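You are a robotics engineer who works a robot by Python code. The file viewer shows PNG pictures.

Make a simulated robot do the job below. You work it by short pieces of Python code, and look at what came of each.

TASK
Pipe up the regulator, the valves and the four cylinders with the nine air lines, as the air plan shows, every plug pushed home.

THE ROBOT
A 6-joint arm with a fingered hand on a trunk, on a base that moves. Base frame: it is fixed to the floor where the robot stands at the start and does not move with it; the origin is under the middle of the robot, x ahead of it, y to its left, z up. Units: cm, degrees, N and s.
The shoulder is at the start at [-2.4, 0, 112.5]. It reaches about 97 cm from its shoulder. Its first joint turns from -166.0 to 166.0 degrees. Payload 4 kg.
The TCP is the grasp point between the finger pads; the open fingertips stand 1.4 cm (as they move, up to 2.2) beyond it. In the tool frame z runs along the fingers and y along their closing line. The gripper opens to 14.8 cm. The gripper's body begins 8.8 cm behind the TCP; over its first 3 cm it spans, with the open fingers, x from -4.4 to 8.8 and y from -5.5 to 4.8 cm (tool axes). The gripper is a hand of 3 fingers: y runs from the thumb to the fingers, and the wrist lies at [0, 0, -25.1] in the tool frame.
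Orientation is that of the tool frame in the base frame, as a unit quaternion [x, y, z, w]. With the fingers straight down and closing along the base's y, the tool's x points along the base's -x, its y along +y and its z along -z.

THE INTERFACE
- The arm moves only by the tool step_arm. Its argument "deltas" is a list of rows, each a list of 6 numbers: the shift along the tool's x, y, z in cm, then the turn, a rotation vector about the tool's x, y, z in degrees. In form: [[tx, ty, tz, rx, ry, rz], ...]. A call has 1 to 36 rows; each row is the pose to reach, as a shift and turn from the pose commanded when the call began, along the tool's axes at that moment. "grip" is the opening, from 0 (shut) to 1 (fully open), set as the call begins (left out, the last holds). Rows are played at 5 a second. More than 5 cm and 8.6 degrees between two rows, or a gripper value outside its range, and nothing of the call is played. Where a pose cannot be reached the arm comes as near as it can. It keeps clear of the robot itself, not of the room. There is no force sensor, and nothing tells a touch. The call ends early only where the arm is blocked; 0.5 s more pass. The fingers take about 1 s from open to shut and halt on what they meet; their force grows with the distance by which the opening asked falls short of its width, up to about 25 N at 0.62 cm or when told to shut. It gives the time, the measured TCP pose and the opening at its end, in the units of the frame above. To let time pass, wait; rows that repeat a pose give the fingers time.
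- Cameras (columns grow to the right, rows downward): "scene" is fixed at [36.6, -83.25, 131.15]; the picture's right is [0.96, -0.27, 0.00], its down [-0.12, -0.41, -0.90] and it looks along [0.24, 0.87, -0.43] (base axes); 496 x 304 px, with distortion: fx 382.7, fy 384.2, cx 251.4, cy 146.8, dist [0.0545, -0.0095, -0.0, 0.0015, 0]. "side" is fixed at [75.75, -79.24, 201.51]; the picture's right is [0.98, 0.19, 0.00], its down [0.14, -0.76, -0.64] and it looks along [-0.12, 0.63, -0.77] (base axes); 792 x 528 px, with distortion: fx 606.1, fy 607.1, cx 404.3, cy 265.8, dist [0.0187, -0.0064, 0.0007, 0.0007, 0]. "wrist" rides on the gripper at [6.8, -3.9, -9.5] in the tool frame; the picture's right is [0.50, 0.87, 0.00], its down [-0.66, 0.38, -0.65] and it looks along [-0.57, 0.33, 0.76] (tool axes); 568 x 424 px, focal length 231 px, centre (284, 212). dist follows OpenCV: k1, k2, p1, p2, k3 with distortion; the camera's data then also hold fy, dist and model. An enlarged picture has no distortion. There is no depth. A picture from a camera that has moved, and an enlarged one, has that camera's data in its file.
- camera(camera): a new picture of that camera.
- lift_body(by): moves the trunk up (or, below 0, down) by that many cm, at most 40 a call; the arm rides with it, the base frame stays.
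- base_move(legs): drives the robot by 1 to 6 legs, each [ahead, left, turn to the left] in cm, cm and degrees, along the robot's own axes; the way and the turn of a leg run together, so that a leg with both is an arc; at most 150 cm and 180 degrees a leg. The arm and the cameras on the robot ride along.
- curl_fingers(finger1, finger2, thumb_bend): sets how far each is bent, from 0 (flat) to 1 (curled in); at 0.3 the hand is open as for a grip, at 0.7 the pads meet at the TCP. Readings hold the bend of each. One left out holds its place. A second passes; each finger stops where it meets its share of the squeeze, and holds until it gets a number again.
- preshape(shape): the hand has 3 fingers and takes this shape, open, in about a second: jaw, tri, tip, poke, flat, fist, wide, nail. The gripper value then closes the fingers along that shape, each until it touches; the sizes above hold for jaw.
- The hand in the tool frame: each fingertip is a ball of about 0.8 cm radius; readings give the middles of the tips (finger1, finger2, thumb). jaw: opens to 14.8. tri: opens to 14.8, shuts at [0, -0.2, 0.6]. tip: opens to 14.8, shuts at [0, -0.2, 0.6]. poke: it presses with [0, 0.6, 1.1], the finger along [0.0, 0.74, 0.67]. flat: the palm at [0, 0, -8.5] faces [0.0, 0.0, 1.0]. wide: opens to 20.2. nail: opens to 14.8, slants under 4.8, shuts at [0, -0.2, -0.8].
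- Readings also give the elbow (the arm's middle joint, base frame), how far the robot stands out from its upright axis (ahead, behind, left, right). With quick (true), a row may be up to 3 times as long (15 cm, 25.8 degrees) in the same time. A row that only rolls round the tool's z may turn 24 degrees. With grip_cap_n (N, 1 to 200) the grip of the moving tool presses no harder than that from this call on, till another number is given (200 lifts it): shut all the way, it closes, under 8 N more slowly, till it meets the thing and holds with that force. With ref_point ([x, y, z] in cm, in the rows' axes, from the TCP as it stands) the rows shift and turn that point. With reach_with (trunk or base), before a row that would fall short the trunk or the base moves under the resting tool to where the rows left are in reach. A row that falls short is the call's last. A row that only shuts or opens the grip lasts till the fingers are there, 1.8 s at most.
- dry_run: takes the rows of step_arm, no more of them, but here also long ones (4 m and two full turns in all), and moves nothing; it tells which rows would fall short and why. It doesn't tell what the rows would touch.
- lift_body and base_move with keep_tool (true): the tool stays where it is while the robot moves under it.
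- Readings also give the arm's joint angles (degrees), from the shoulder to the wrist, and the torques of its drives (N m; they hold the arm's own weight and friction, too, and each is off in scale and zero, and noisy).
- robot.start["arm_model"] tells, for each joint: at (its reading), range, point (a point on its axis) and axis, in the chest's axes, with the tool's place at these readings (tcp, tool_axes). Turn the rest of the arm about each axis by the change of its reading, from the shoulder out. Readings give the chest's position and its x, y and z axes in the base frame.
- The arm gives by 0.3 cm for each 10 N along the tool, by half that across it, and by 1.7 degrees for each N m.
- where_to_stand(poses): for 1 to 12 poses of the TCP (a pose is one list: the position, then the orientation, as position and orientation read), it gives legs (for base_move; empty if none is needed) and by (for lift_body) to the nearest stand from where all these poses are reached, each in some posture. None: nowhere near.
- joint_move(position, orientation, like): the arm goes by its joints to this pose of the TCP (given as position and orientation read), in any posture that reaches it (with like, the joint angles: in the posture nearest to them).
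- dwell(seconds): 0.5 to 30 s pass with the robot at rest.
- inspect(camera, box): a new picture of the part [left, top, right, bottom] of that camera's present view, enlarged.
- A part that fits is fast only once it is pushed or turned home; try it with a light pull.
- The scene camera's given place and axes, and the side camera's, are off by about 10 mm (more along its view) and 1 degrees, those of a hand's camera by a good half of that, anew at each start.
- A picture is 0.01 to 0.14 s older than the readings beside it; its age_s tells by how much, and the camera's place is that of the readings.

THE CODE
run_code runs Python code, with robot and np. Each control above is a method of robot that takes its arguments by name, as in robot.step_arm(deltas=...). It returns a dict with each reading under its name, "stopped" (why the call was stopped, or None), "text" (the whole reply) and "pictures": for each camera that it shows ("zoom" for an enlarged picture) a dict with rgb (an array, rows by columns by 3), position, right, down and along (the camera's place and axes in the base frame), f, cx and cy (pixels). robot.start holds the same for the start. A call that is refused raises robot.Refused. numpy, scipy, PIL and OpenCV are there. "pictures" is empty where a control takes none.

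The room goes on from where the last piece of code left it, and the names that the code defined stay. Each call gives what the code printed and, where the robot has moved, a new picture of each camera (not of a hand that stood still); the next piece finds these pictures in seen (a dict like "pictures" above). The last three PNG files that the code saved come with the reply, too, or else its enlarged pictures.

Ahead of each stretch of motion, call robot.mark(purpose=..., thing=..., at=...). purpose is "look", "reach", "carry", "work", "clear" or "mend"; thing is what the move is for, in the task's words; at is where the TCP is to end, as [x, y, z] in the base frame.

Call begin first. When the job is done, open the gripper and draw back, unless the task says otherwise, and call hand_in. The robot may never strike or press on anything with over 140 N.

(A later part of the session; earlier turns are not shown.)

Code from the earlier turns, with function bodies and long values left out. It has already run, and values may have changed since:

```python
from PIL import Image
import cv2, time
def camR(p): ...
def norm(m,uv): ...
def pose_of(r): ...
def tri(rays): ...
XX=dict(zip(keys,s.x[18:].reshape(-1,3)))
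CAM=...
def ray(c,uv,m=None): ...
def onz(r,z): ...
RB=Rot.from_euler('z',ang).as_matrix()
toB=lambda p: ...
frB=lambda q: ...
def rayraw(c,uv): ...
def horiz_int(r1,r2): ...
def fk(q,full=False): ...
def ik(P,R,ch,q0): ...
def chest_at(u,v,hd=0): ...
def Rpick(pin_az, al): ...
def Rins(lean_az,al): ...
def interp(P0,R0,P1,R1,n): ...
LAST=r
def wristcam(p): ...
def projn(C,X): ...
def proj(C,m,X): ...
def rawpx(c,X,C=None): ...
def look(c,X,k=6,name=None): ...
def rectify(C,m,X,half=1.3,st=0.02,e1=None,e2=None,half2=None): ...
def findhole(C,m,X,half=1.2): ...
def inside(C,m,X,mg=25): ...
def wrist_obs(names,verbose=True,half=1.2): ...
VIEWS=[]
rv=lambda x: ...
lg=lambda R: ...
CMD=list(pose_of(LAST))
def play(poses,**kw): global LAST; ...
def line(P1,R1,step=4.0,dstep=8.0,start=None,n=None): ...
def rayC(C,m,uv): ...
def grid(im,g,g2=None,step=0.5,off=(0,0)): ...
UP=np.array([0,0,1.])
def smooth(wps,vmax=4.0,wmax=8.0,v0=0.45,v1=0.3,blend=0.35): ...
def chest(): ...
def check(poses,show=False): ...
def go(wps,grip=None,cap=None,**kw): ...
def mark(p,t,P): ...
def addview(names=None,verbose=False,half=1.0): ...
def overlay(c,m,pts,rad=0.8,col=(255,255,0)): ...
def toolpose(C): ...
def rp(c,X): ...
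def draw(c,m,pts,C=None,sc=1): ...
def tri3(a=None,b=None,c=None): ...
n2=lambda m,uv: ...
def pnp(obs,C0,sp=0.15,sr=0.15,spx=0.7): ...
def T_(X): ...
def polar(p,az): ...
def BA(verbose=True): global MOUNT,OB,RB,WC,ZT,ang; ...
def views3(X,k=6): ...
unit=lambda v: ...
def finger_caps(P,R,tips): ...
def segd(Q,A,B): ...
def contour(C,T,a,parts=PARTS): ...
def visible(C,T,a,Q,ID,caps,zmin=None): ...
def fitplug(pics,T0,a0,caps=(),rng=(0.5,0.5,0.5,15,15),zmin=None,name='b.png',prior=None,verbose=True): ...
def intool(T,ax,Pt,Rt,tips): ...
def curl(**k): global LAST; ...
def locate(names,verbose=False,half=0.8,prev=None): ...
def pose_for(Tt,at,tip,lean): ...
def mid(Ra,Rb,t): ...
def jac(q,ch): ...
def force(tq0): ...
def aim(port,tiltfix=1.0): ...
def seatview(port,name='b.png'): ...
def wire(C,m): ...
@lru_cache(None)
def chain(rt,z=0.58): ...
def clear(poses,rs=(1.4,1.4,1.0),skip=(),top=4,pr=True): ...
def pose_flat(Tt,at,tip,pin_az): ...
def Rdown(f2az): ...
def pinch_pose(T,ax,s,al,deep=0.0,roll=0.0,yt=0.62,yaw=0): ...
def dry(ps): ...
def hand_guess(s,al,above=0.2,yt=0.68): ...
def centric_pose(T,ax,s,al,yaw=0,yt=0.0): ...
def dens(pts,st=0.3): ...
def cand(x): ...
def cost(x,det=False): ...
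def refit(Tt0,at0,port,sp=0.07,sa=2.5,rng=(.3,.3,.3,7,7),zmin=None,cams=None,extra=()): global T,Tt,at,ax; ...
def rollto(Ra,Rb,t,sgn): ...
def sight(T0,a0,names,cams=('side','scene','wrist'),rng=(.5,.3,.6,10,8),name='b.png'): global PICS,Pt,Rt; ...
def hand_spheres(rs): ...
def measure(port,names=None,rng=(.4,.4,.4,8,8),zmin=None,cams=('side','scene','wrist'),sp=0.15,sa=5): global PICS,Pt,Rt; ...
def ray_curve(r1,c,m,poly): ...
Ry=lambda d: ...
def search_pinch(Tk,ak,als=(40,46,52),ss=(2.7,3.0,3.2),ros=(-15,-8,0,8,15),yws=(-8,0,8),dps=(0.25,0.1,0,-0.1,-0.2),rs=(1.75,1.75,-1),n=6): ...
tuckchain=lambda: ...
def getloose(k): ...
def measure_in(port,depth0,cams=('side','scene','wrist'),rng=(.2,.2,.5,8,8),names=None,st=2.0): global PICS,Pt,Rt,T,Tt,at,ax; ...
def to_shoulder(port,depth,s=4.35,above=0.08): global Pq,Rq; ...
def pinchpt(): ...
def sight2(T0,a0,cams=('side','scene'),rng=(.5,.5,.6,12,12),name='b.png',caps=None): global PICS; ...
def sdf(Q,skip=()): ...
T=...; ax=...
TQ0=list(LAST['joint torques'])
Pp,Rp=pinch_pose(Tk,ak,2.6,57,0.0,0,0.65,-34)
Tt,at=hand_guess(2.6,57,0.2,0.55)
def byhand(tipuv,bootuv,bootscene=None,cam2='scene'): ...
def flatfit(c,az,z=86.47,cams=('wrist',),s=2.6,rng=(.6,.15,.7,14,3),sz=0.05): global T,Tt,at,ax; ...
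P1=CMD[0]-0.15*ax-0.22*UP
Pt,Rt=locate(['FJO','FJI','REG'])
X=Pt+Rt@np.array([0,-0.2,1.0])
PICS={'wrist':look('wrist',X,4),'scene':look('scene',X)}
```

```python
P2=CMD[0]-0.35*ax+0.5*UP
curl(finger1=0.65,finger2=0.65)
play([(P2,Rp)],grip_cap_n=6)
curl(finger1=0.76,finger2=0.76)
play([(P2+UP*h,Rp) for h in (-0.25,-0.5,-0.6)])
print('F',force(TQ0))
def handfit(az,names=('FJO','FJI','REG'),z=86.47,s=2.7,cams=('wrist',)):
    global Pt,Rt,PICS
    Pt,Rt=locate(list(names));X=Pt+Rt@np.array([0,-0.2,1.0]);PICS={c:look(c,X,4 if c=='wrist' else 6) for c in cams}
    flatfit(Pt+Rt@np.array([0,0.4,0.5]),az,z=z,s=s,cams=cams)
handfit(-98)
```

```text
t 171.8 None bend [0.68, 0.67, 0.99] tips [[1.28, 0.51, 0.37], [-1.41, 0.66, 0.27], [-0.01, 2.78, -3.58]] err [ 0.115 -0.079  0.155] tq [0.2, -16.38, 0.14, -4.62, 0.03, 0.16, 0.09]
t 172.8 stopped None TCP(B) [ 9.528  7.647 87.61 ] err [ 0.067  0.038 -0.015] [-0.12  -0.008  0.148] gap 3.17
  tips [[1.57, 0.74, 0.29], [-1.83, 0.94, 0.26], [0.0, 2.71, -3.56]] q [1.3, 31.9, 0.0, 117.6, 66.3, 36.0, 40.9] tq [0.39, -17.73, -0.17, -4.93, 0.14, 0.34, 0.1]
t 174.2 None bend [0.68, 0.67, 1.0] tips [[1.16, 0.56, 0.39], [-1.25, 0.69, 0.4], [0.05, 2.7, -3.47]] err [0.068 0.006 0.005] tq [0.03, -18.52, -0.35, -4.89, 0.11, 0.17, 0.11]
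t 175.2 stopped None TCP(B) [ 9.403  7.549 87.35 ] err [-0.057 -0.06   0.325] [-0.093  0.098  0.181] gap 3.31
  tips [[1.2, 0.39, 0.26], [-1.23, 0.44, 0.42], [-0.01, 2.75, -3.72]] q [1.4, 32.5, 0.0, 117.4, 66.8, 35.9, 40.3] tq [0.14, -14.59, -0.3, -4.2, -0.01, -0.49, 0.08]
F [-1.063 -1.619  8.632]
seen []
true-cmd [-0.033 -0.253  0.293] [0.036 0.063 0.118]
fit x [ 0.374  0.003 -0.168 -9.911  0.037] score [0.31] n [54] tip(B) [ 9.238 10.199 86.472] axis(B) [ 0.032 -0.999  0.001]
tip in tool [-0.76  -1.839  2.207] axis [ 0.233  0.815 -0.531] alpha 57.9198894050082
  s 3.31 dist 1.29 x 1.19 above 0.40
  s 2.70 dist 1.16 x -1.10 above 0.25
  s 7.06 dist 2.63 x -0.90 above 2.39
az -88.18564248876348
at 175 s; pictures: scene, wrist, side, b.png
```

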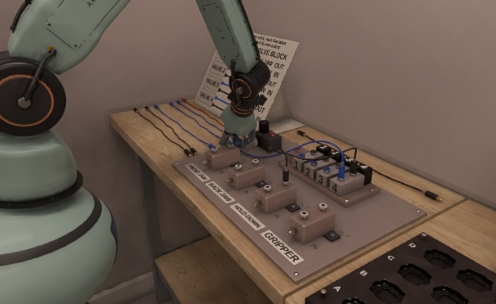

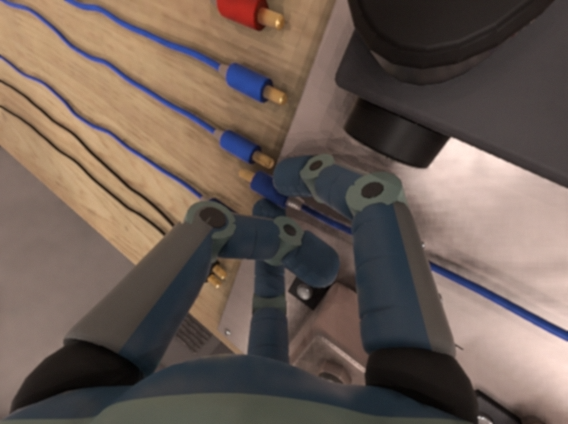

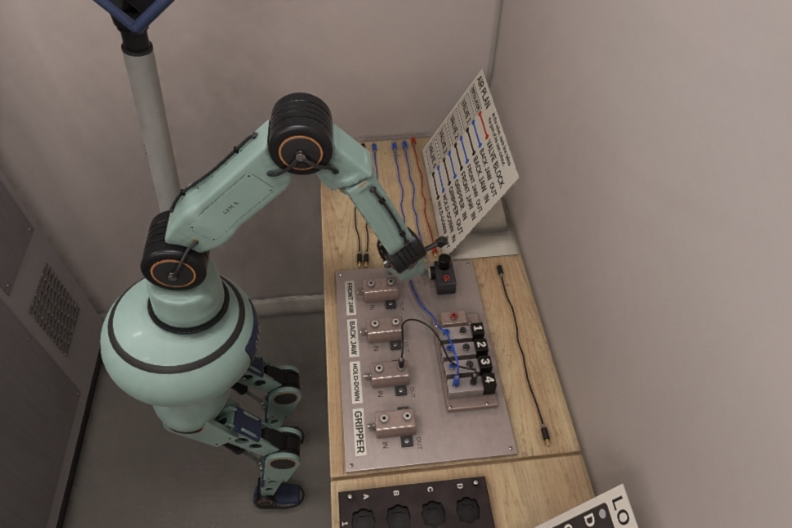

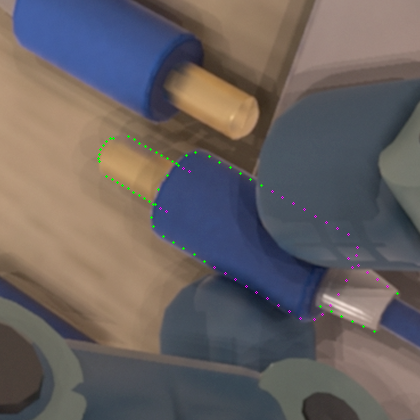

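```python
def tipz():
    P,R=pose_of(LAST);z=[(P+R@np.array(t))[2] for t in LAST['fingertips'][:2]];return np.round(z,2)
print(tipz())
c=T+2.9*ax;print(toB(c))
def flat(c,az,s): a=RB@np.array([np.cos(np.radians(az)),np.sin(np.radians(az)),0]);return c-s*a,a
for al in (64,68,72,76,80):
    for az in (-76,-80,-84):
        t_,a_=flat(c,az,2.9);P,R=pinch_pose(t_,a_,2.9,al,-0.15,0,0.65,0);print(al,az,end=' ');clear([(P,R),(P+1.5*UP,R)],(1.85,1.85,-1),top=3,skip=('lineb2','board','table'))
for al in (66,72,78):
    Tt_,at_=hand_guess(2.9,al,0.15)
    for lean in (-100,-115,-130):
        ps=[pose_for(Tt_,at_,XX['HDI']+h*UP,lean) for h in (0.9,-1.2)]
        print(al,lean,end=' ');clear(ps,(1.4,1.4,-1),skip=('portHDI',));q,e=ik(ps[1][0],ps[1][1],chest(),np.array([50,40,0,100,60,80,-150.]));print('      ik',q.round(),round(e,3))
```

```text
[86.92 86.76]
[ 9.33   7.3   86.474]
64 -76 clear: f1m-gauge -0.47 @0 | f2m-FJ -0.07 @0 | f1m-reg 0.36 @0
64 -80 clear: f1m-gauge -0.48 @0 | f2m-FJ 0.16 @0 | f1m-reg 0.55 @0
64 -84 clear: f1m-gauge -0.47 @0 | f2m-FJ 0.41 @0 | f1m-reg 0.75 @0
68 -76 clear: f1m-gauge -0.21 @0 | f2m-FJ 0.20 @0 | f1m-reg 0.47 @0
68 -80 clear: f1m-gauge -0.29 @0 | f2m-FJ 0.43 @0 | f1m-reg 0.63 @0
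68 -84 clear: f1m-gauge -0.24 @0 | f2m-FJ 0.68 @0 | f1m-reg 0.82 @0
72 -76 clear: f1m-gauge 0.06 @0 | f2m-FJ 0.51 @0 | f1m-reg 0.61 @0
72 -80 clear: f1m-gauge -0.06 @0 | f2m-FJ 0.74 @0 | f1m-reg 0.75 @0
72 -84 clear: f1m-gauge -0.08 @0 | f1m-reg 0.91 @0 | f2m-FJ 0.98 @0
76 -76 clear: f1m-gauge 0.34 @0 | f1m-reg 0.76 @0 | f2m-FJ 0.83 @0
76 -80 clear: f1m-gauge 0.20 @0 | f1m-reg 0.88 @0 | f1dT-looseb3 0.94 @0
76 -84 clear: f1m-gauge 0.12 @0 | f1m-reg 1.02 @0 | f1dT-looseb3 1.05 @0
80 -76 clear: f1m-gauge 0.56 @0 | f1dT-looseb3 0.85 @0 | f1m-reg 0.92 @0
80 -80 clear: f1m-gauge 0.43 @0 | f1dT-looseb3 0.96 @0 | f1m-reg 1.01 @0
80 -84 clear: f1m-gauge 0.35 @0 | f1dT-looseb3 1.06 @0 | f1m-reg 1.13 @0
66 -100 clear: thp-portGRI 1.00 @1 | f2d-plugHDO 1.23 @1 | thp-GR 1.28 @1 | f2d-linek1 1.62 @1
      ik [  51.   50.    0.   97.   47.   89. -162.] 0.0
66 -115 clear: f2d-plugHDO 1.87 @1 | f1dT-HD 1.88 @1 | thp-GR 2.29 @1 | f2d-linek1 2.33 @1
      ik [  55.   47.    0.  108.   58.   82. -164.] 0.0
66 -130 clear: f1dT-HD 1.88 @1 | f2d-plugHDO 2.39 @1 | f2dT-portHDO 2.72 @1 | f2dT-linek1 2.80 @0
      ik [  58.   44.    0.  119.   70.   76. -169.] 0.0
72 -100 clear: palm-portGRI 0.14 @1 | thp-GR 0.38 @1 | f2d-plugHDO 1.30 @1 | f2d-linek1 1.74 @1
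      ik [  51.   54.    0.   94.   49.   94. -163.] 0.0
72 -115 clear: thp-GR 1.77 @1 | f1dT-HD 1.89 @1 | f2d-plugHDO 1.95 @1 | f2d-linek1 2.41 @0
      ik [  55.   51.    0.  105.   59.   87. -166.] 0.0
72 -130 clear: f1dT-HD 1.89 @1 | f2dT-plugHDO 2.41 @1 | f2dT-portHDO 2.72 @1 | f2dT-linek1 2.80 @0
      ik [  58.   48.    0.  117.   71.   82. -171.] 0.0
78 -100 clear: thp-GR -0.61 @1 | palm-portGRI -0.43 @1 | thp-GRrod 0.92 @1 | f2d-plugHDO 1.36 @1
      ik [  51.   58.    0.   91.   50.   99. -164.] 0.0
78 -115 clear: palm-GRrod 1.46 @1 | thp-GR 1.48 @1 | thm-HD 1.79 @1 | f2d-plugHDO 2.01 @1
      ik [  55.   54.    0.  103.   60.   92. -167.] 0.0
78 -130 clear: thm-HD 1.64 @1 | f2dT-plugHDO 2.41 @1 | f2dT-portHDO 2.73 @1 | f2dT-linek1 2.80 @0
      ik [  59.   52.    0.  115.   71.   87. -173.] 0.0
at 175 s; pictures: none, as the robot has not moved
```

```python
t_,a_=flat(c,-80,2.9);Pp,Rp2=pinch_pose(t_,a_,2.9,73,-0.45,0,0.65,0);Pp=Pp-RB@[0.08,-0.12,0]
curl(finger1=0.643,finger2=0.643)
ps=smooth([(Pp,Rp2)]);check(ps);clear(ps,(1.9,1.9,-1),skip=('lineb2','board','table'))
play(ps,grip_cap_n=200);Rp=Rp2
print(tipz())
handfit(-78,s=2.9)
```

```text
t 176.4 None bend [0.68, 0.68, 0.99] tips [[1.44, 0.68, 0.07], [-1.36, 0.7, 0.17], [-0.07, 2.71, -3.75]] err [ 0.022 -0.074  0.125] tq [1.14, -16.57, -0.02, -4.23, -0.13, -0.23, 0.16]
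rows 6 ik err 0.00 min [ -6.  32.   0. 110.  28.  34.  42.] max [  1.  32.   0. 117.  63.  36.  63.] end [ -6.  32.   0. 110.  28.  36.  63.]
clear: f1m-gauge -0.12 @2 | f2p-FJ 0.77 @0 | f1dT-looseb3 0.93 @5 | f1m-reg 0.96 @5
t 178.1 stopped None TCP(B) [ 9.134  7.83  87.8  ] err [-0.034 -0.052  0.189] [-0.081  0.11  -0.332] gap 3.03
  tips [[1.7, 0.71, 0.22], [-2.64, 1.35, 0.68], [0.02, 2.75, -3.37]] q [-6.5, 31.4, 0.0, 109.4, 28.0, 36.0, 63.5] tq [1.04, -16.36, -0.28, -5.1, -0.14, -0.44, 0.02]
[87.38 86.76]
seen ['FJO']
pnp 1 maxerr 0.02 bad []
true-cmd [ 0.082 -0.183  0.144] [-0.077  0.173 -0.295]
fit x [-0.365 -0.024  0.393  8.661  0.418] score [0.4] n [72] tip(B) [ 9.302 10.017 86.437] axis(B) [ 0.059 -0.998  0.007]
tip in tool [ 0.446 -1.793  1.923] axis [-0.11   0.949 -0.296] alpha 72.75898046470813
  s 2.74 dist 1.79 x 1.56 above 0.87
  s 3.69 dist 2.71 x -2.68 above 0.25
  s 5.93 dist 3.70 x 0.22 above 3.68
az -86.59569372356545
at 178 s; pictures: scene, wrist, side, b.png
```

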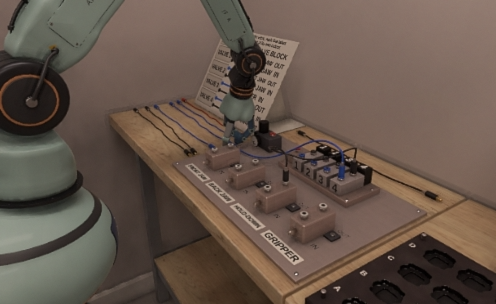

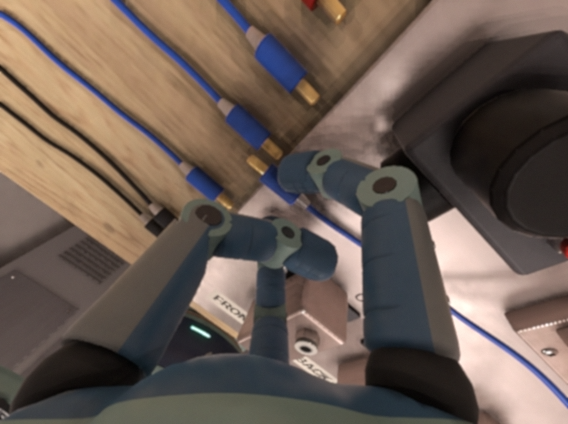

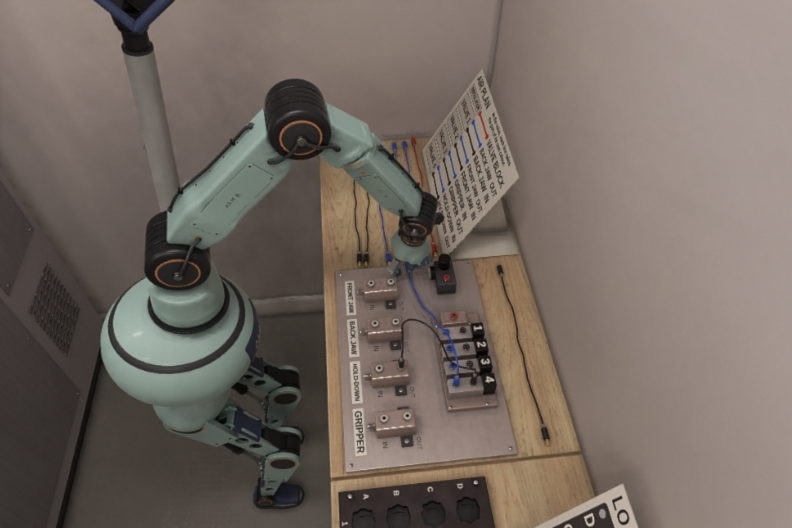

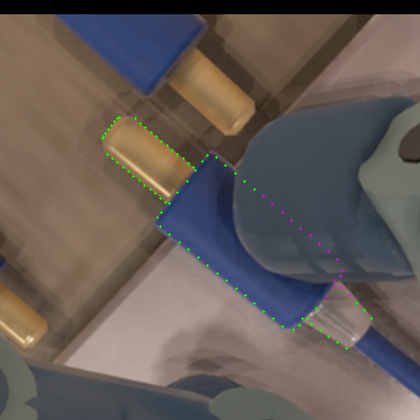

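```python
Tk,ak=T.copy(),ax.copy();off=RB@[0.08,-0.14,0]
Pp,Rp=pinch_pose(Tk,ak,2.85,74,-0.2,0,0.65,1.5);Pp=Pp-off+RB@[-0.12,0,0]
clear([(Pp+off,Rp)],(1.85,1.85,-1),skip=('lineb2','board','table'))
play([((Pp+CMD[0])/2+0.6*UP,mid(CMD[1],Rp,0.5)),(Pp+0.6*UP,Rp)])
curl(finger1=0.645,finger2=0.645)
TQ0=list(LAST['joint torques']);print(tipz())
```

```text
clear: f1m-gauge -0.01 @0 | f1m-reg 1.01 @0 | f2d-FJfoot 1.13 @0 | f2m-FJ 1.13 @0
t 179.0 stopped None TCP(B) [ 9.216  7.857 87.86 ] err [-0.014  0.059 -0.073] [-0.129  0.044 -0.042] gap 3.15
  tips [[1.76, 0.91, 0.44], [-2.25, 1.47, 0.71], [0.02, 2.75, -3.37]] q [-7.2, 30.6, 0.0, 110.7, 27.0, 33.5, 69.4] tq [0.76, -19.09, -0.28, -5.75, 0.1, -0.06, 0.03]
t 179.9 None bend [0.64, 0.64, 0.99] tips [[1.7, 0.99, 0.59], [-1.66, 0.94, 0.65], [0.02, 2.75, -3.37]] err [-0.028  0.012 -0.033] tq [0.01, -18.36, 0.0, -5.61, 0.08, -0.07, 0.09]
[87.07 87.02]
at 180 s; pictures: scene, wrist, side
```

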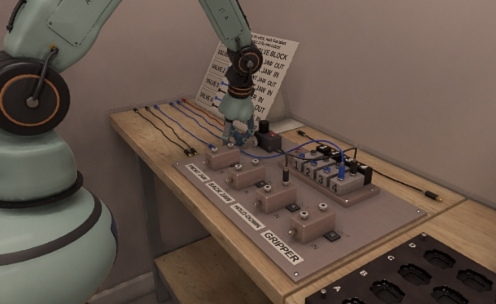

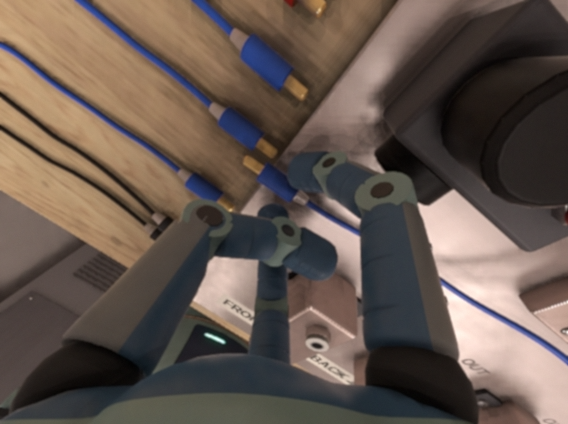

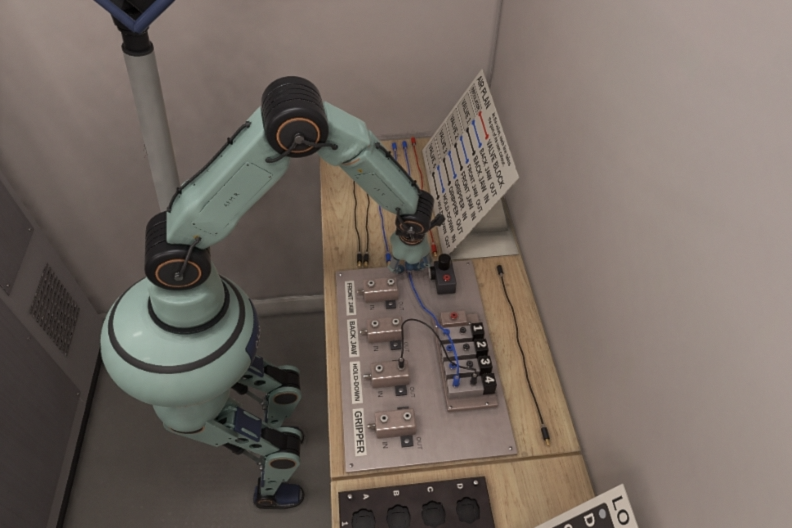

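```python
play([(Pp+UP*h,Rp) for h in (0.2,-0.05,-0.15)])
print('F',force(TQ0),tipz())
curl(finger1=0.76,finger2=0.76)
print('F',force(TQ0),tipz())
handfit(-86,s=2.8)
```

```text
t 181.0 stopped None TCP(B) [ 9.223  7.677 87.58 ] err [-0.006 -0.121  0.397] [-0.142 -0.084  0.054] gap 3.19
  tips [[1.58, 0.83, 0.58], [-1.64, 0.8, 0.6], [0.02, 2.75, -3.37]] q [-7.0, 31.0, 0.0, 110.7, 27.3, 33.0, 68.9] tq [0.45, -14.65, -0.12, -3.9, -0.17, -0.17, 0.12]
F [0.3   0.196 7.322] [86.8  86.79]
t 182.1 None bend [0.68, 0.68, 0.99] tips [[1.21, 0.48, 0.38], [-1.21, 0.48, 0.43], [0.03, 2.73, -3.51]] err [ 0.03  -0.278  0.207] tq [0.35, -16.98, -0.16, -5.16, 0.04, -0.09, 0.06]
F [ 0.062 -0.023  2.315] [86.89 86.85]
seen ['FJO']
pnp 1 maxerr 0.02 bad []
true-cmd [ 0.032 -0.335  0.045] [-0.101 -0.123 -0.039]
fit x [ 0.022  0.007 -0.247 -1.245 -0.151] score [0.41] n [60] tip(B) [ 9.023 10.248 86.481] axis(B) [ 0.091 -0.996 -0.003]
tip in tool [-0.002 -2.494  1.466] axis [ 0.007  0.964 -0.264] alpha 74.67614162317994
  s 3.16 dist 1.22 x 1.19 above 0.26
  s 3.13 dist 1.25 x -1.23 above 0.21
  s 6.35 dist 3.42 x -0.01 above 3.42
az -84.75536625517108
at 182 s; pictures: scene, wrist, side, b.png
```

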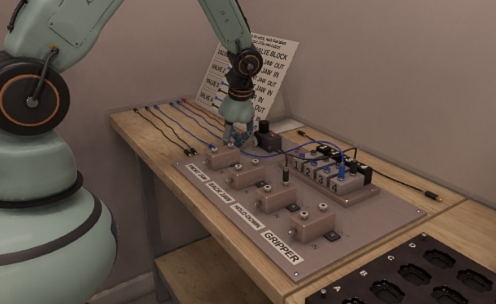

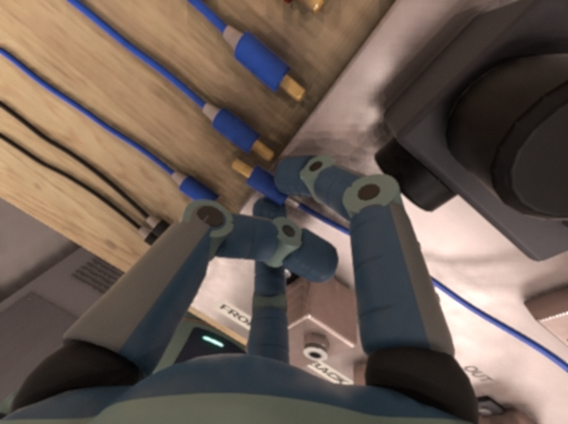

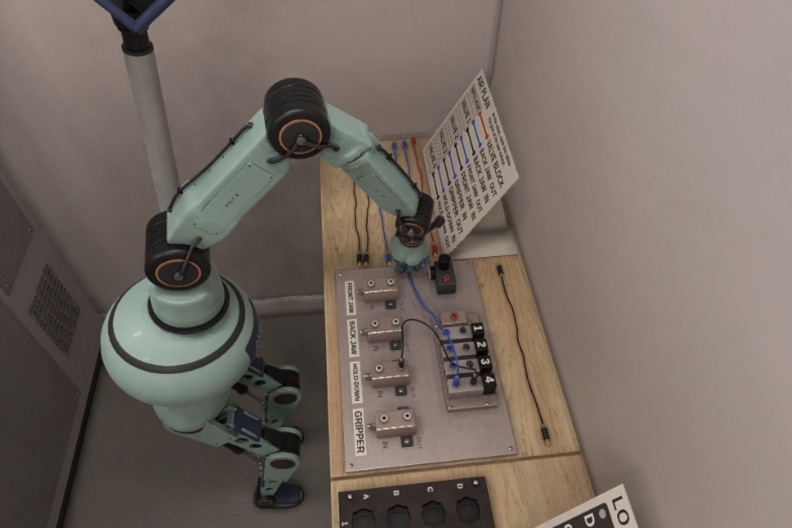

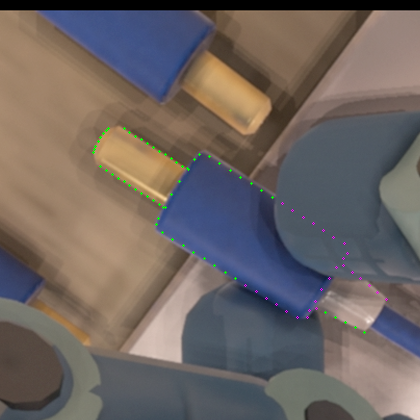

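```python
Ph,Rh=pose_for(Tt,at,XX['HDI']+0.9*UP,-113)
mark('carry','blue line, second plug to HOLD-DOWN IN',Ph)
play([(Pp+UP*h+RB@[-0.03*h,-0.1*h,0],Rp) for h in (0.3,1.0,2.2,3.6,4.8)])
measure('FJO',names=['FJO','FJI','REG','VB'],cams=('scene','wrist'),sp=0.3,sa=8,rng=(.4,.5,.5,10,12))
```

```text
t 183.5 stopped None TCP(B) [ 9.155  7.353 92.38 ] err [0.07  0.035 0.247] [-0.129  0.044 -0.042] gap 3.18
  tips [[1.12, 0.61, 0.42], [-1.23, 0.53, 0.47], [0.03, 2.73, -3.51]] q [-6.7, 25.2, 0.0, 110.7, 23.9, 38.4, 72.8] tq [0.39, -17.47, -0.02, -5.65, 0.2, -0.03, 0.05]
seen ['REG']
pnp 1 maxerr 0.03 bad []
true-cmd [ 0.2   -0.23   0.068] [-0.058 -0.069  0.028]
fit x [ 0.044 -0.036  0.034 -0.078 -2.621] score [0.5, 0.43] n [20, 62] tip(B) [ 9.001  9.834 91.475] axis(B) [ 0.094 -0.994 -0.049]
tip in tool [-0.048 -2.465  1.439] axis [ 0.008  0.975 -0.22 ] alpha 77.29564502189727
  s 3.23 dist 1.19 x 1.14 above 0.32
  s 3.13 dist 1.24 x -1.21 above 0.29
  s 6.16 dist 3.69 x 0.03 above 3.68
moved in hand [-0.045  0.029 -0.028] 2.6204266484497283  tip-port [4.401 9.834 0.641] tilt [  5.376 -56.973]
at 183 s; pictures: scene, wrist, side, b.png
```

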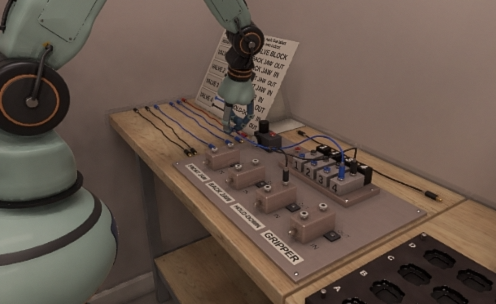

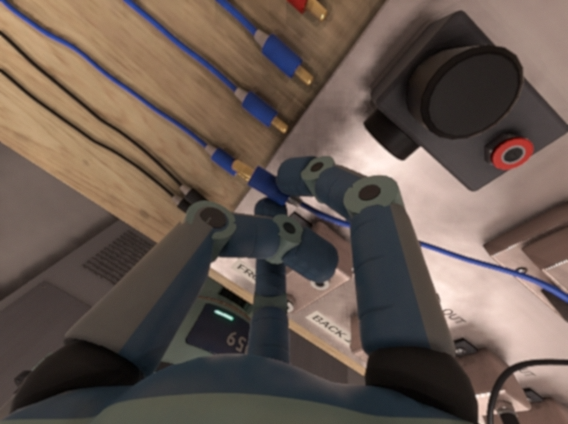

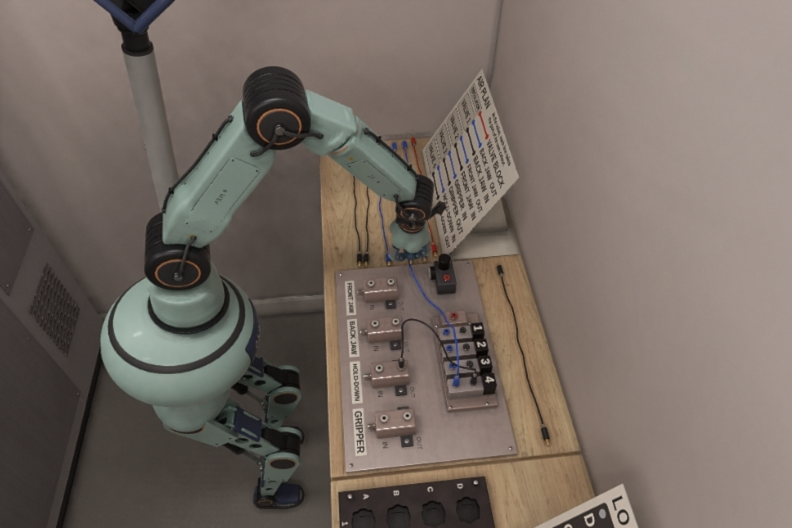

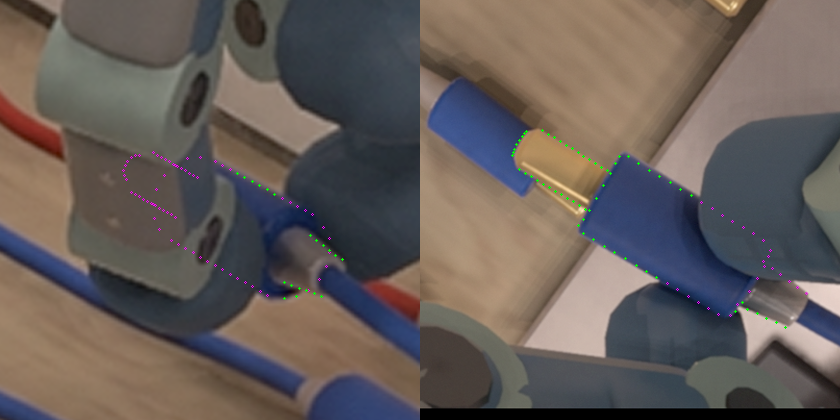

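```python
def Rplug(at,az,el):
    """hand orientation with the plug's boot toward board azimuth az, raised by el; palm above the plug"""
    h=-np.array([0,0,1.]);h=unit(h-(h@at)*at);A=np.array([h,np.cross(at,h),at]).T
    e=RB@np.array([np.cos(np.radians(az)),np.sin(np.radians(az)),0]);c,s=np.cos(np.radians(el)),np.sin(np.radians(el))
    aw=c*e+s*UP;hw=-s*e+c*UP
    return np.array([hw,np.cross(aw,hw),aw]).T@A.T
Ph,Rh=pose_for(Tt,at,XX['HDI']+1.1*UP,-115);Ph=Ph-RB@[0.05,-0.1,0.0]
wps=[(frB([8.5,4,97]),Rplug(at,-78,10)),(frB([4,-7,101]),Rplug(at,-45,20)),(frB([0.5,-17,102]),Rplug(at,5,25)),(frB([-1,-22,101]),Rplug(at,50,45)),(frB([-0.8,-23.5,98]),Rplug(at,63,75)),(Ph,Rh)]
ps=smooth(wps,vmax=3.2);ok=check(ps,True);clear(ps,(1.4,1.4,-1),top=5,skip=('lineb2',));print(ok)
```

```text
rows 27 ik err 0.00 min [  -8.   -0.    0.  105.   -7.   32. -165.] max [ 56.  50.   0. 131.  59.  93.  82.] end [  56.   50.    0.  105.   59.   93. -165.]
[[  -7.   23.    0.  111.   18.   39.   77.]
 [  -8.   20.    0.  111.    8.   42.   82.]
 [  -8.   17.    0.  113.    1.   43.   82.]
 [  -7.   14.    0.  115.   -2.   42.   75.]
 [  -5.   11.    0.  118.   -5.   41.   67.]
 [  -2.    8.    0.  121.   -7.   40.   59.]
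 [   1.    5.    0.  124.   -7.   38.   49.]
 [   4.    4.    0.  126.   -6.   36.   38.]
 [   7.    2.    0.  127.   -3.   35.   25.]
 [  10.    1.    0.  129.    0.   33.   11.]
 [  14.    0.    0.  130.    5.   32.   -4.]
 [  18.   -0.    0.  130.    9.   32.  -19.]
 [  22.   -0.    0.  130.   15.   32.  -35.]
 [  26.    0.    0.  131.   23.   33.  -53.]
 [  30.    1.    0.  131.   32.   34.  -72.]
 [  35.    2.    0.  131.   40.   37.  -89.]
 [  39.    4.    0.  130.   45.   41. -103.]
 [  42.    7.    0.  129.   48.   46. -115.]
 [  45.   10.    0.  127.   49.   51. -126.]
 [  49.   14.    0.  124.   51.   57. -136.]
 [  52.   20.    0.  122.   54.   63. -144.]
 [  54.   25.    0.  119.   55.   70. -150.]
 [  55.   32.    0.  115.   56.   77. -155.]
 [  56.   38.    0.  112.   57.   83. -159.]
 [  56.   44.    0.  109.   58.   88. -162.]
 [  56.   48.    0.  107.   59.   91. -164.]
 [  56.   50.    0.  105.   59.   93. -165.]]
clear: f2d-plugHDO 2.46 @26 | f2d-linek1 2.61 @26 | thp-GR 3.13 @26 | thm-HD 3.41 @26 | palm-portGRI 3.53 @26
True
at 183 s; pictures: none, as the robot has not moved
```

```python
play(ps)
measure('HDI',sp=0.35,sa=10,rng=(.7,.7,.5,14,14))
```

```text
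t 189.4 stopped None TCP(B) [ -0.498 -23.231  94.66 ] err [-0.06  -0.163  0.008] [ 0.037  0.17  -0.225] gap 3.15
  tips [[1.12, 0.57, 0.37], [-1.13, 0.49, 0.5], [0.03, 2.73, -3.51]] q [55.8, 50.1, 0.0, 105.4, 59.6, 92.9, -165.2] tq [2.78, -19.96, -0.18, -4.24, 0.14, 0.9, -0.03]
seen []
true-cmd [ 0.219 -0.121  0.078] [ 0.027  0.148 -0.146]
fit x [-0.061 -0.039 -0.059  2.757  0.773] score [0.34, 0.17, 0.41] n [35, 5, 62] tip(B) [  0.11  -22.539  91.95 ] axis(B) [0.016 0.048 0.999]
tip in tool [-0.049 -2.55   1.324] axis [ 0.016  0.985 -0.172] alpha 80.1181437545111
  s 3.26 dist 1.19 x 1.12 above 0.40
  s 3.12 dist 1.17 x -1.13 above 0.29
  s 6.03 dist 3.86 x -0.02 above 3.86
moved in hand [-0.001 -0.085 -0.115] 2.8612423394328723  tip-port [ 0.109 -0.14   1.12 ] tilt [0.92  2.727]
at 189 s; pictures: scene, wrist, side, b.png
```

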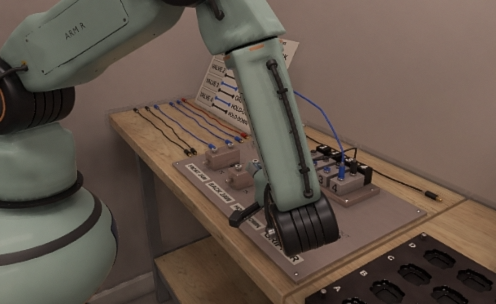

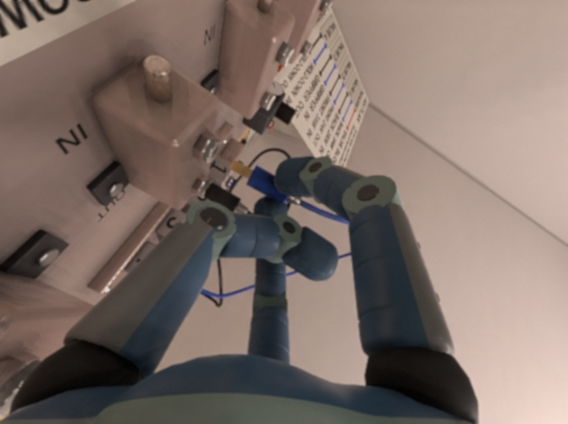

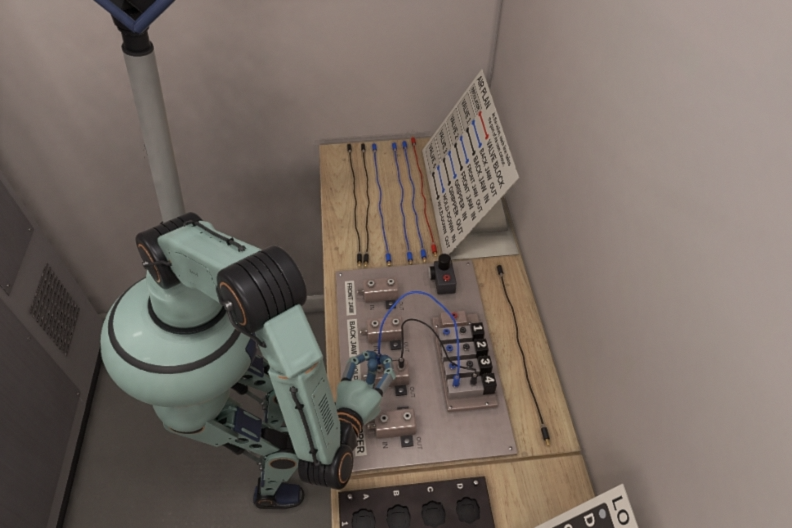

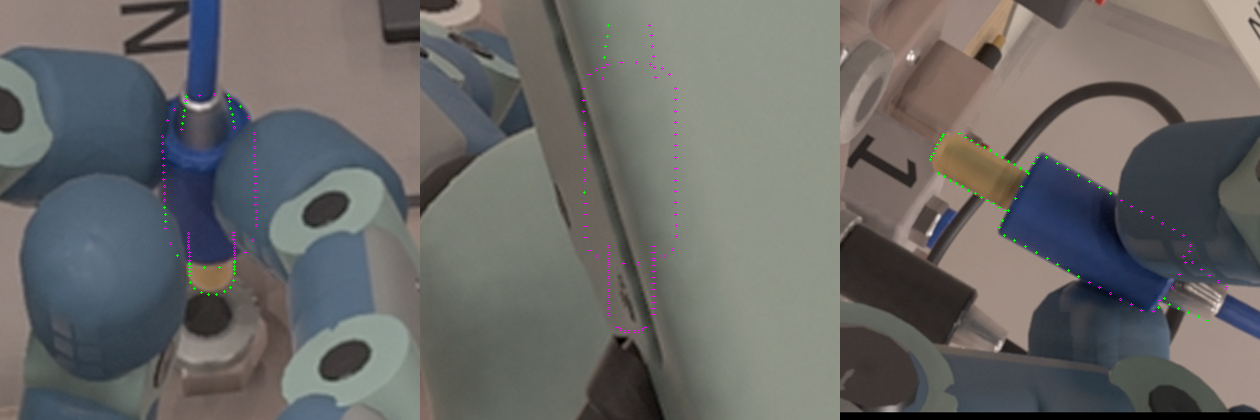

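```python
def portview(port,name='a.png',k=5,sc=2):
    X=XX[port]+0.5*UP;m=look('wrist',X,k);C=CAM['wrist'];im=cv2.resize(m['rgb'],None,fx=sc,fy=sc,interpolation=cv2.INTER_CUBIC);im=(255*(im/255.)**0.8).astype('u1')
    th=np.linspace(0,2*np.pi,48,endpoint=False);cir=np.c_[np.cos(th),np.sin(th),0*th]
    for r,dz,col in ((0.3,0,(255,0,0)),(0.68,0,(0,255,0))):
        for u in proj(C,m,XX[port]+r*cir+dz*UP): cv2.circle(im,(int(round(u[0]*sc)),int(round(u[1]*sc))),1,col,-1)
    for u in proj(C,m,contour(C,T,ax)[0][:32]): cv2.circle(im,(int(round(u[0]*sc)),int(round(u[1]*sc))),1,(255,255,0),-1)
    Image.fromarray(im).save(name);return m
m=portview('HDI');print(toB(CAM['wrist'][0]))
```

```text
[-10.884 -29.752  93.88 ]
at 189 s; pictures: a.png
```

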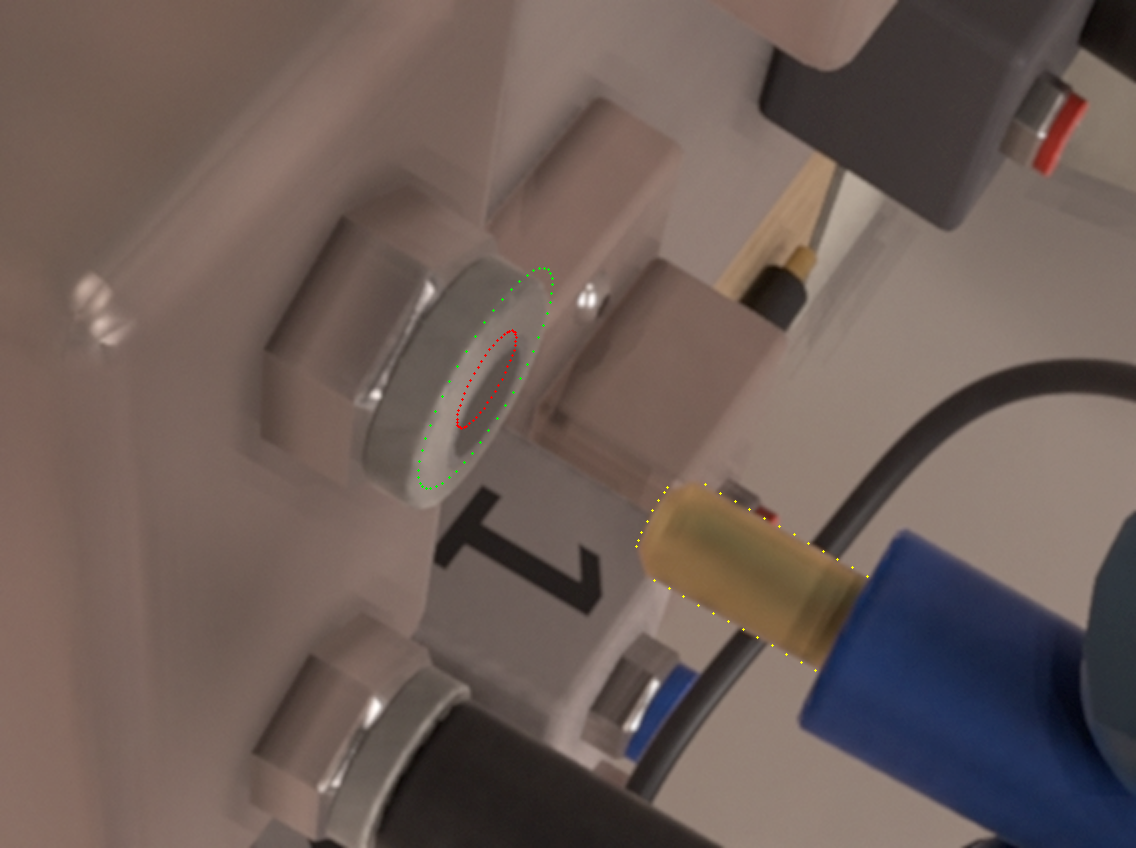

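```python
def fixcam(m,pts,sc=2):
    global Pt,Rt
    obs=dict(VIEWS[-1]['obs']);obs.update({k:np.array(norm(m,np.array(v,float)/sc)) for k,v in pts.items()})
    C,e,x=pnp(obs,CAM['wrist'],0.1,0.1);CAM['wrist']=C;Pt,Rt=toolpose(C);print(e,'true-cmd',(Pt-CMD[0])@RB)
fixcam(m,{'HDI':(487,398)})
refit(Tt.copy(),at.copy(),'HDI',sp=0.15,sa=4,cams=('side','wrist'))
P0i,R0i=aim('HDI');print((P0i-CMD[0])@RB,lg(R0i@CMD[1].T)@RB)
ps=[(P0i+UP*h,R0i) for h in (0.3,-1.2)];clear(ps,(1.4,1.4,-1),skip=('portHDI','lineb2'));check(ps)
```

```text
{'HDI': array([ 0.001, -0.039])} true-cmd [ 0.163 -0.057  0.031]
fit x [ 0.014  0.031 -0.004 -0.191  0.119] score [0.36, 0.42] n [37, 61] tip(B) [  0.08  -22.456  91.897] axis(B) [0.018 0.044 0.999]
tip in tool [-0.067 -2.549  1.352] axis [ 0.013  0.985 -0.174] alpha 79.99499759566173
  s 3.26 dist 1.22 x 1.14 above 0.43
  s 3.13 dist 1.15 x -1.10 above 0.31
  s 6.04 dist 3.87 x 0.02 above 3.87
moved in hand [-0.018  0.001  0.029] 0.2252492413447756  tip-port [ 0.08  -0.057  1.067] tilt [1.049 2.538]
[-0.13  -0.064 -1.107] [ 2.539 -1.049  0.   ]
clear: palm-GRrod 1.59 @1 | thp-GR 1.73 @1 | thm-HD 1.94 @1 | f2d-plugHDO 2.27 @1
rows 2 ik err 0.00 min [  56.   53.    0.  103.   60.   94. -167.] max [  56.   55.    0.  104.   60.   95. -166.] end [  56.   55.    0.  103.   60.   94. -167.]
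at 189 s; pictures: b.png
```

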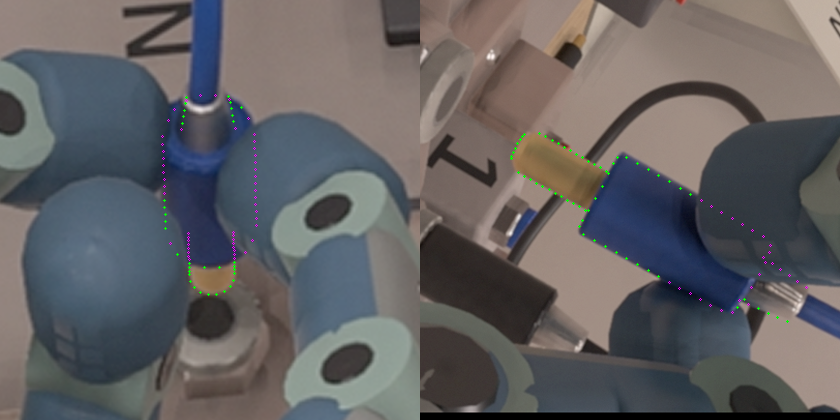

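```python
TQ0=list(LAST['joint torques'])
mark('work','blue line plug into HOLD-DOWN IN',P0i-1.2*UP)
play([(P0i+UP*h,R0i) for h in (0.5,0.2,0.0,-0.25,-0.5,-0.7)])
print('F',force(TQ0))
measure_in('HDI',0.45,cams=('side','wrist'))
```

```text
t 191.1 stopped None TCP(B) [ -0.665 -23.232  92.86 ] err [-0.098 -0.1    0.015] [ 0.006  0.26  -0.233] gap 3.32
  tips [[0.97, 0.5, 0.39], [-0.93, 0.66, 0.49], [0.02, 2.68, -3.79]] q [55.8, 54.3, 0.0, 103.5, 60.1, 94.5, -167.0] tq [2.48, -19.38, -0.1, -3.53, 0.0, -0.07, 0.11]
F [-0.612 -0.995  4.052]
seen []
true-cmd [ 0.048 -0.081  0.093] [ 0.055  0.162 -0.253]
fit x [0.062 0.017 0.08  2.909 0.221] score [0.34, 0.35] n [22, 37] tip(B) [  0.013 -22.397  90.462] axis(B) [0.004 0.051 0.999]
tip in tool [-0.165 -2.269  1.379] axis [ 0.031  0.992 -0.126] alpha 82.74712773557718
  s 2.91 dist 1.22 x 1.04 above 0.63
  s 2.99 dist 1.00 x -0.86 above 0.51
  s 5.57 dist 4.50 x 0.01 above 4.50
tip-port [ 0.013  0.002 -0.368] tilt [0.221 2.905]
at 191 s; pictures: scene, wrist, side, b.png
```

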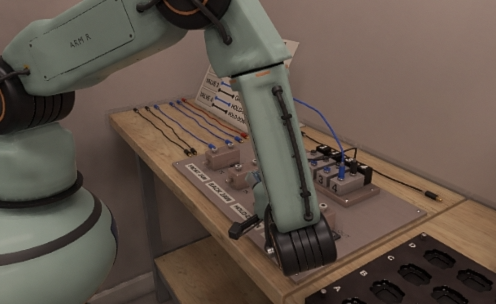

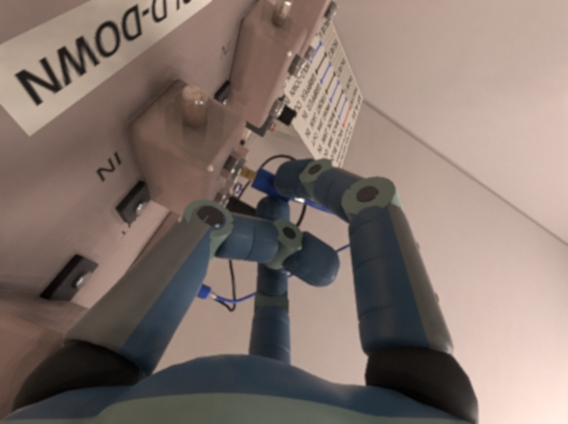

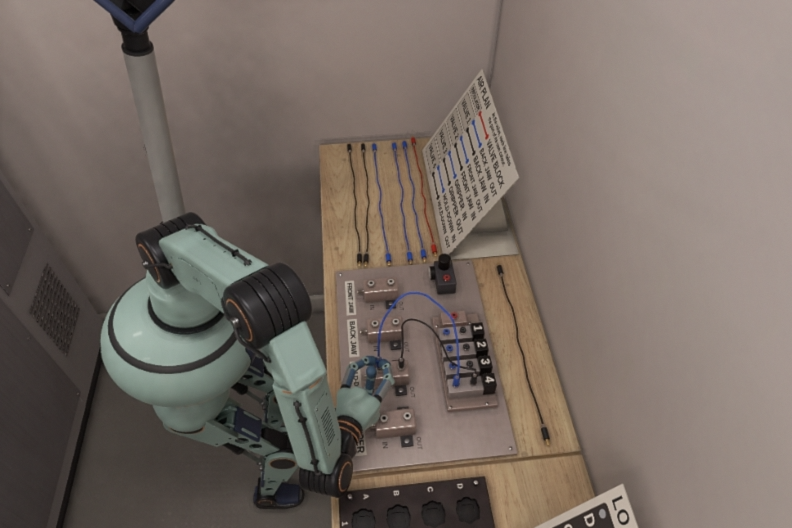

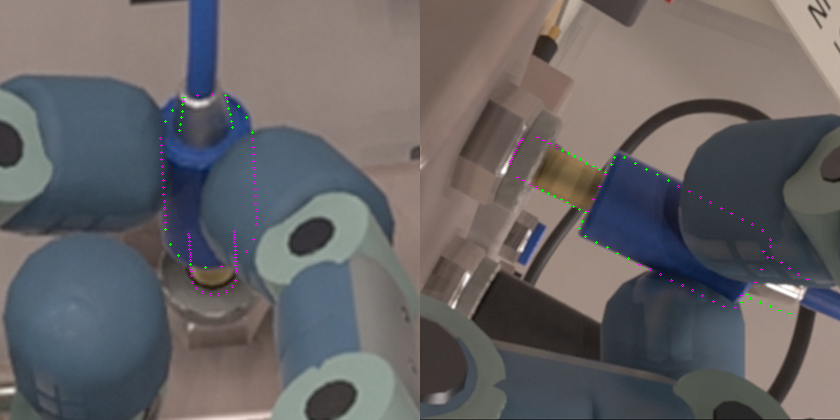

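```python
fw=unit(R0i[:,2]*[1,1,0])
play([(P0i+UP*h+fw*f,R0i) for h,f in ((-0.7,0.2),(-0.85,0.3))])
print('F',force(TQ0))
measure_in('HDI',0.45,cams=('side','wrist'),st=6)
```

```text
t 192.0 stopped None TCP(B) [ -0.444 -22.986  92.73 ] err [-0.003 -0.127  0.035] [ 0.099  0.052 -0.221] gap 3.28
  tips [[0.96, 0.62, 0.42], [-1.04, 0.7, 0.49], [0.02, 2.68, -3.79]] q [55.6, 54.3, 0.0, 103.6, 60.4, 94.3, -167.1] tq [1.46, -17.97, -0.39, -3.42, -0.16, -0.45, 0.08]
F [-1.208 -2.746  6.086]
seen []
true-cmd [ 0.046 -0.162  0.079] [ 0.089  0.04  -0.172]
fit x [ 0.039 -0.041 -0.233  5.538 -2.336] score [0.24, 0.37] n [22, 35] tip(B) [  0.008 -22.475  90.153] axis(B) [-0.041  0.096  0.995]
tip in tool [-0.162 -2.466  1.106] axis [ 0.089  0.991 -0.102] alpha 84.13751192573223
  s 3.23 dist 0.91 x 0.83 above 0.36
  s 3.12 dist 1.20 x -1.16 above 0.29
  s 5.61 dist 4.35 x -0.32 above 4.33
tip-port [ 0.008 -0.076 -0.677] tilt [-2.323  5.508]
at 192 s; pictures: scene, wrist, side, b.png
```

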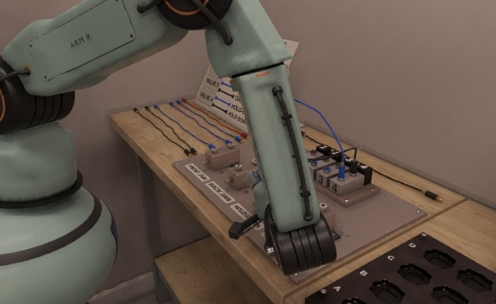

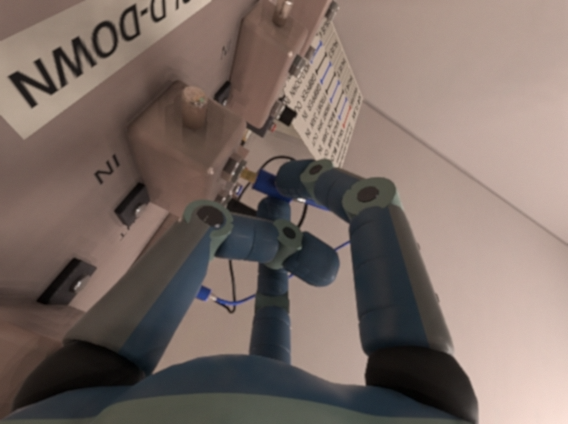

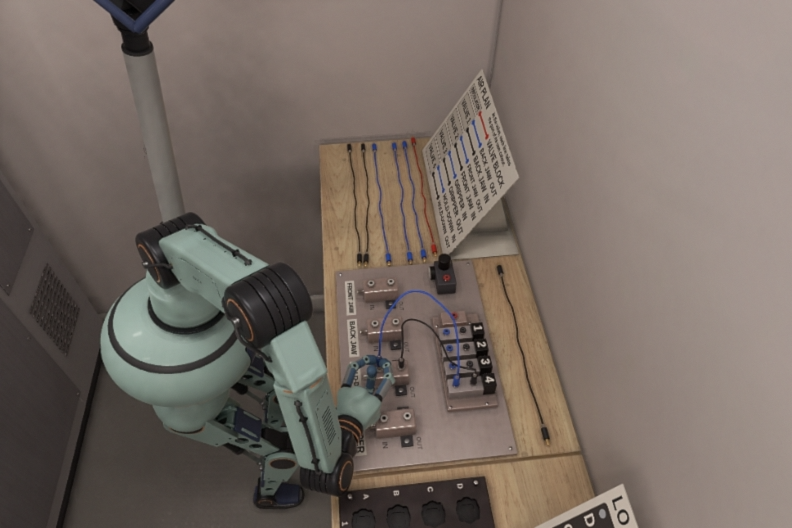

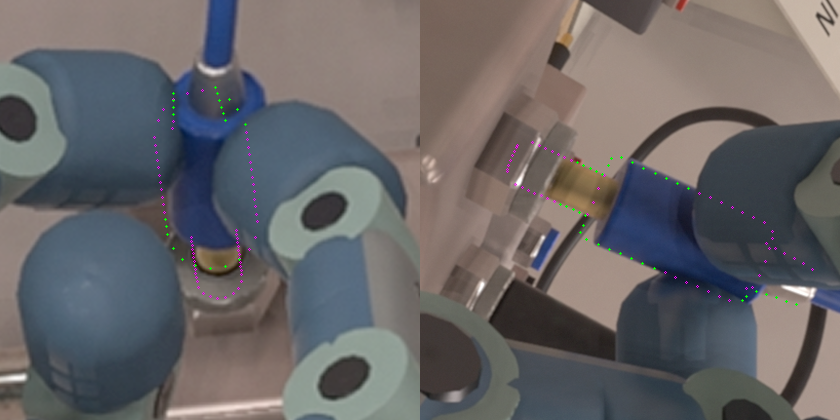

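```python
curl(finger1=0.645,finger2=0.645)
print('F',force(TQ0))
Pt,Rt=locate(['HDI']);m=portview('HDI');a=look('side',XX['HDI']+1.5*UP,6,'b.png')
```

```text
t 193.4 None bend [0.64, 0.64, 0.98] tips [[1.73, 0.96, 0.57], [-1.67, 0.96, 0.61], [-0.02, 2.66, -3.49]] err [ 0.01   0.016 -0.005] tq [2.68, -20.62, -0.14, -3.8, 0.18, 0.84, 0.15]
F [-0.385 -0.572  0.231]
seen []
true-cmd [ 0.072 -0.189  0.022] [-0.125  0.227 -0.161]
at 193 s; pictures: scene, wrist, side, a.png, b.png
```

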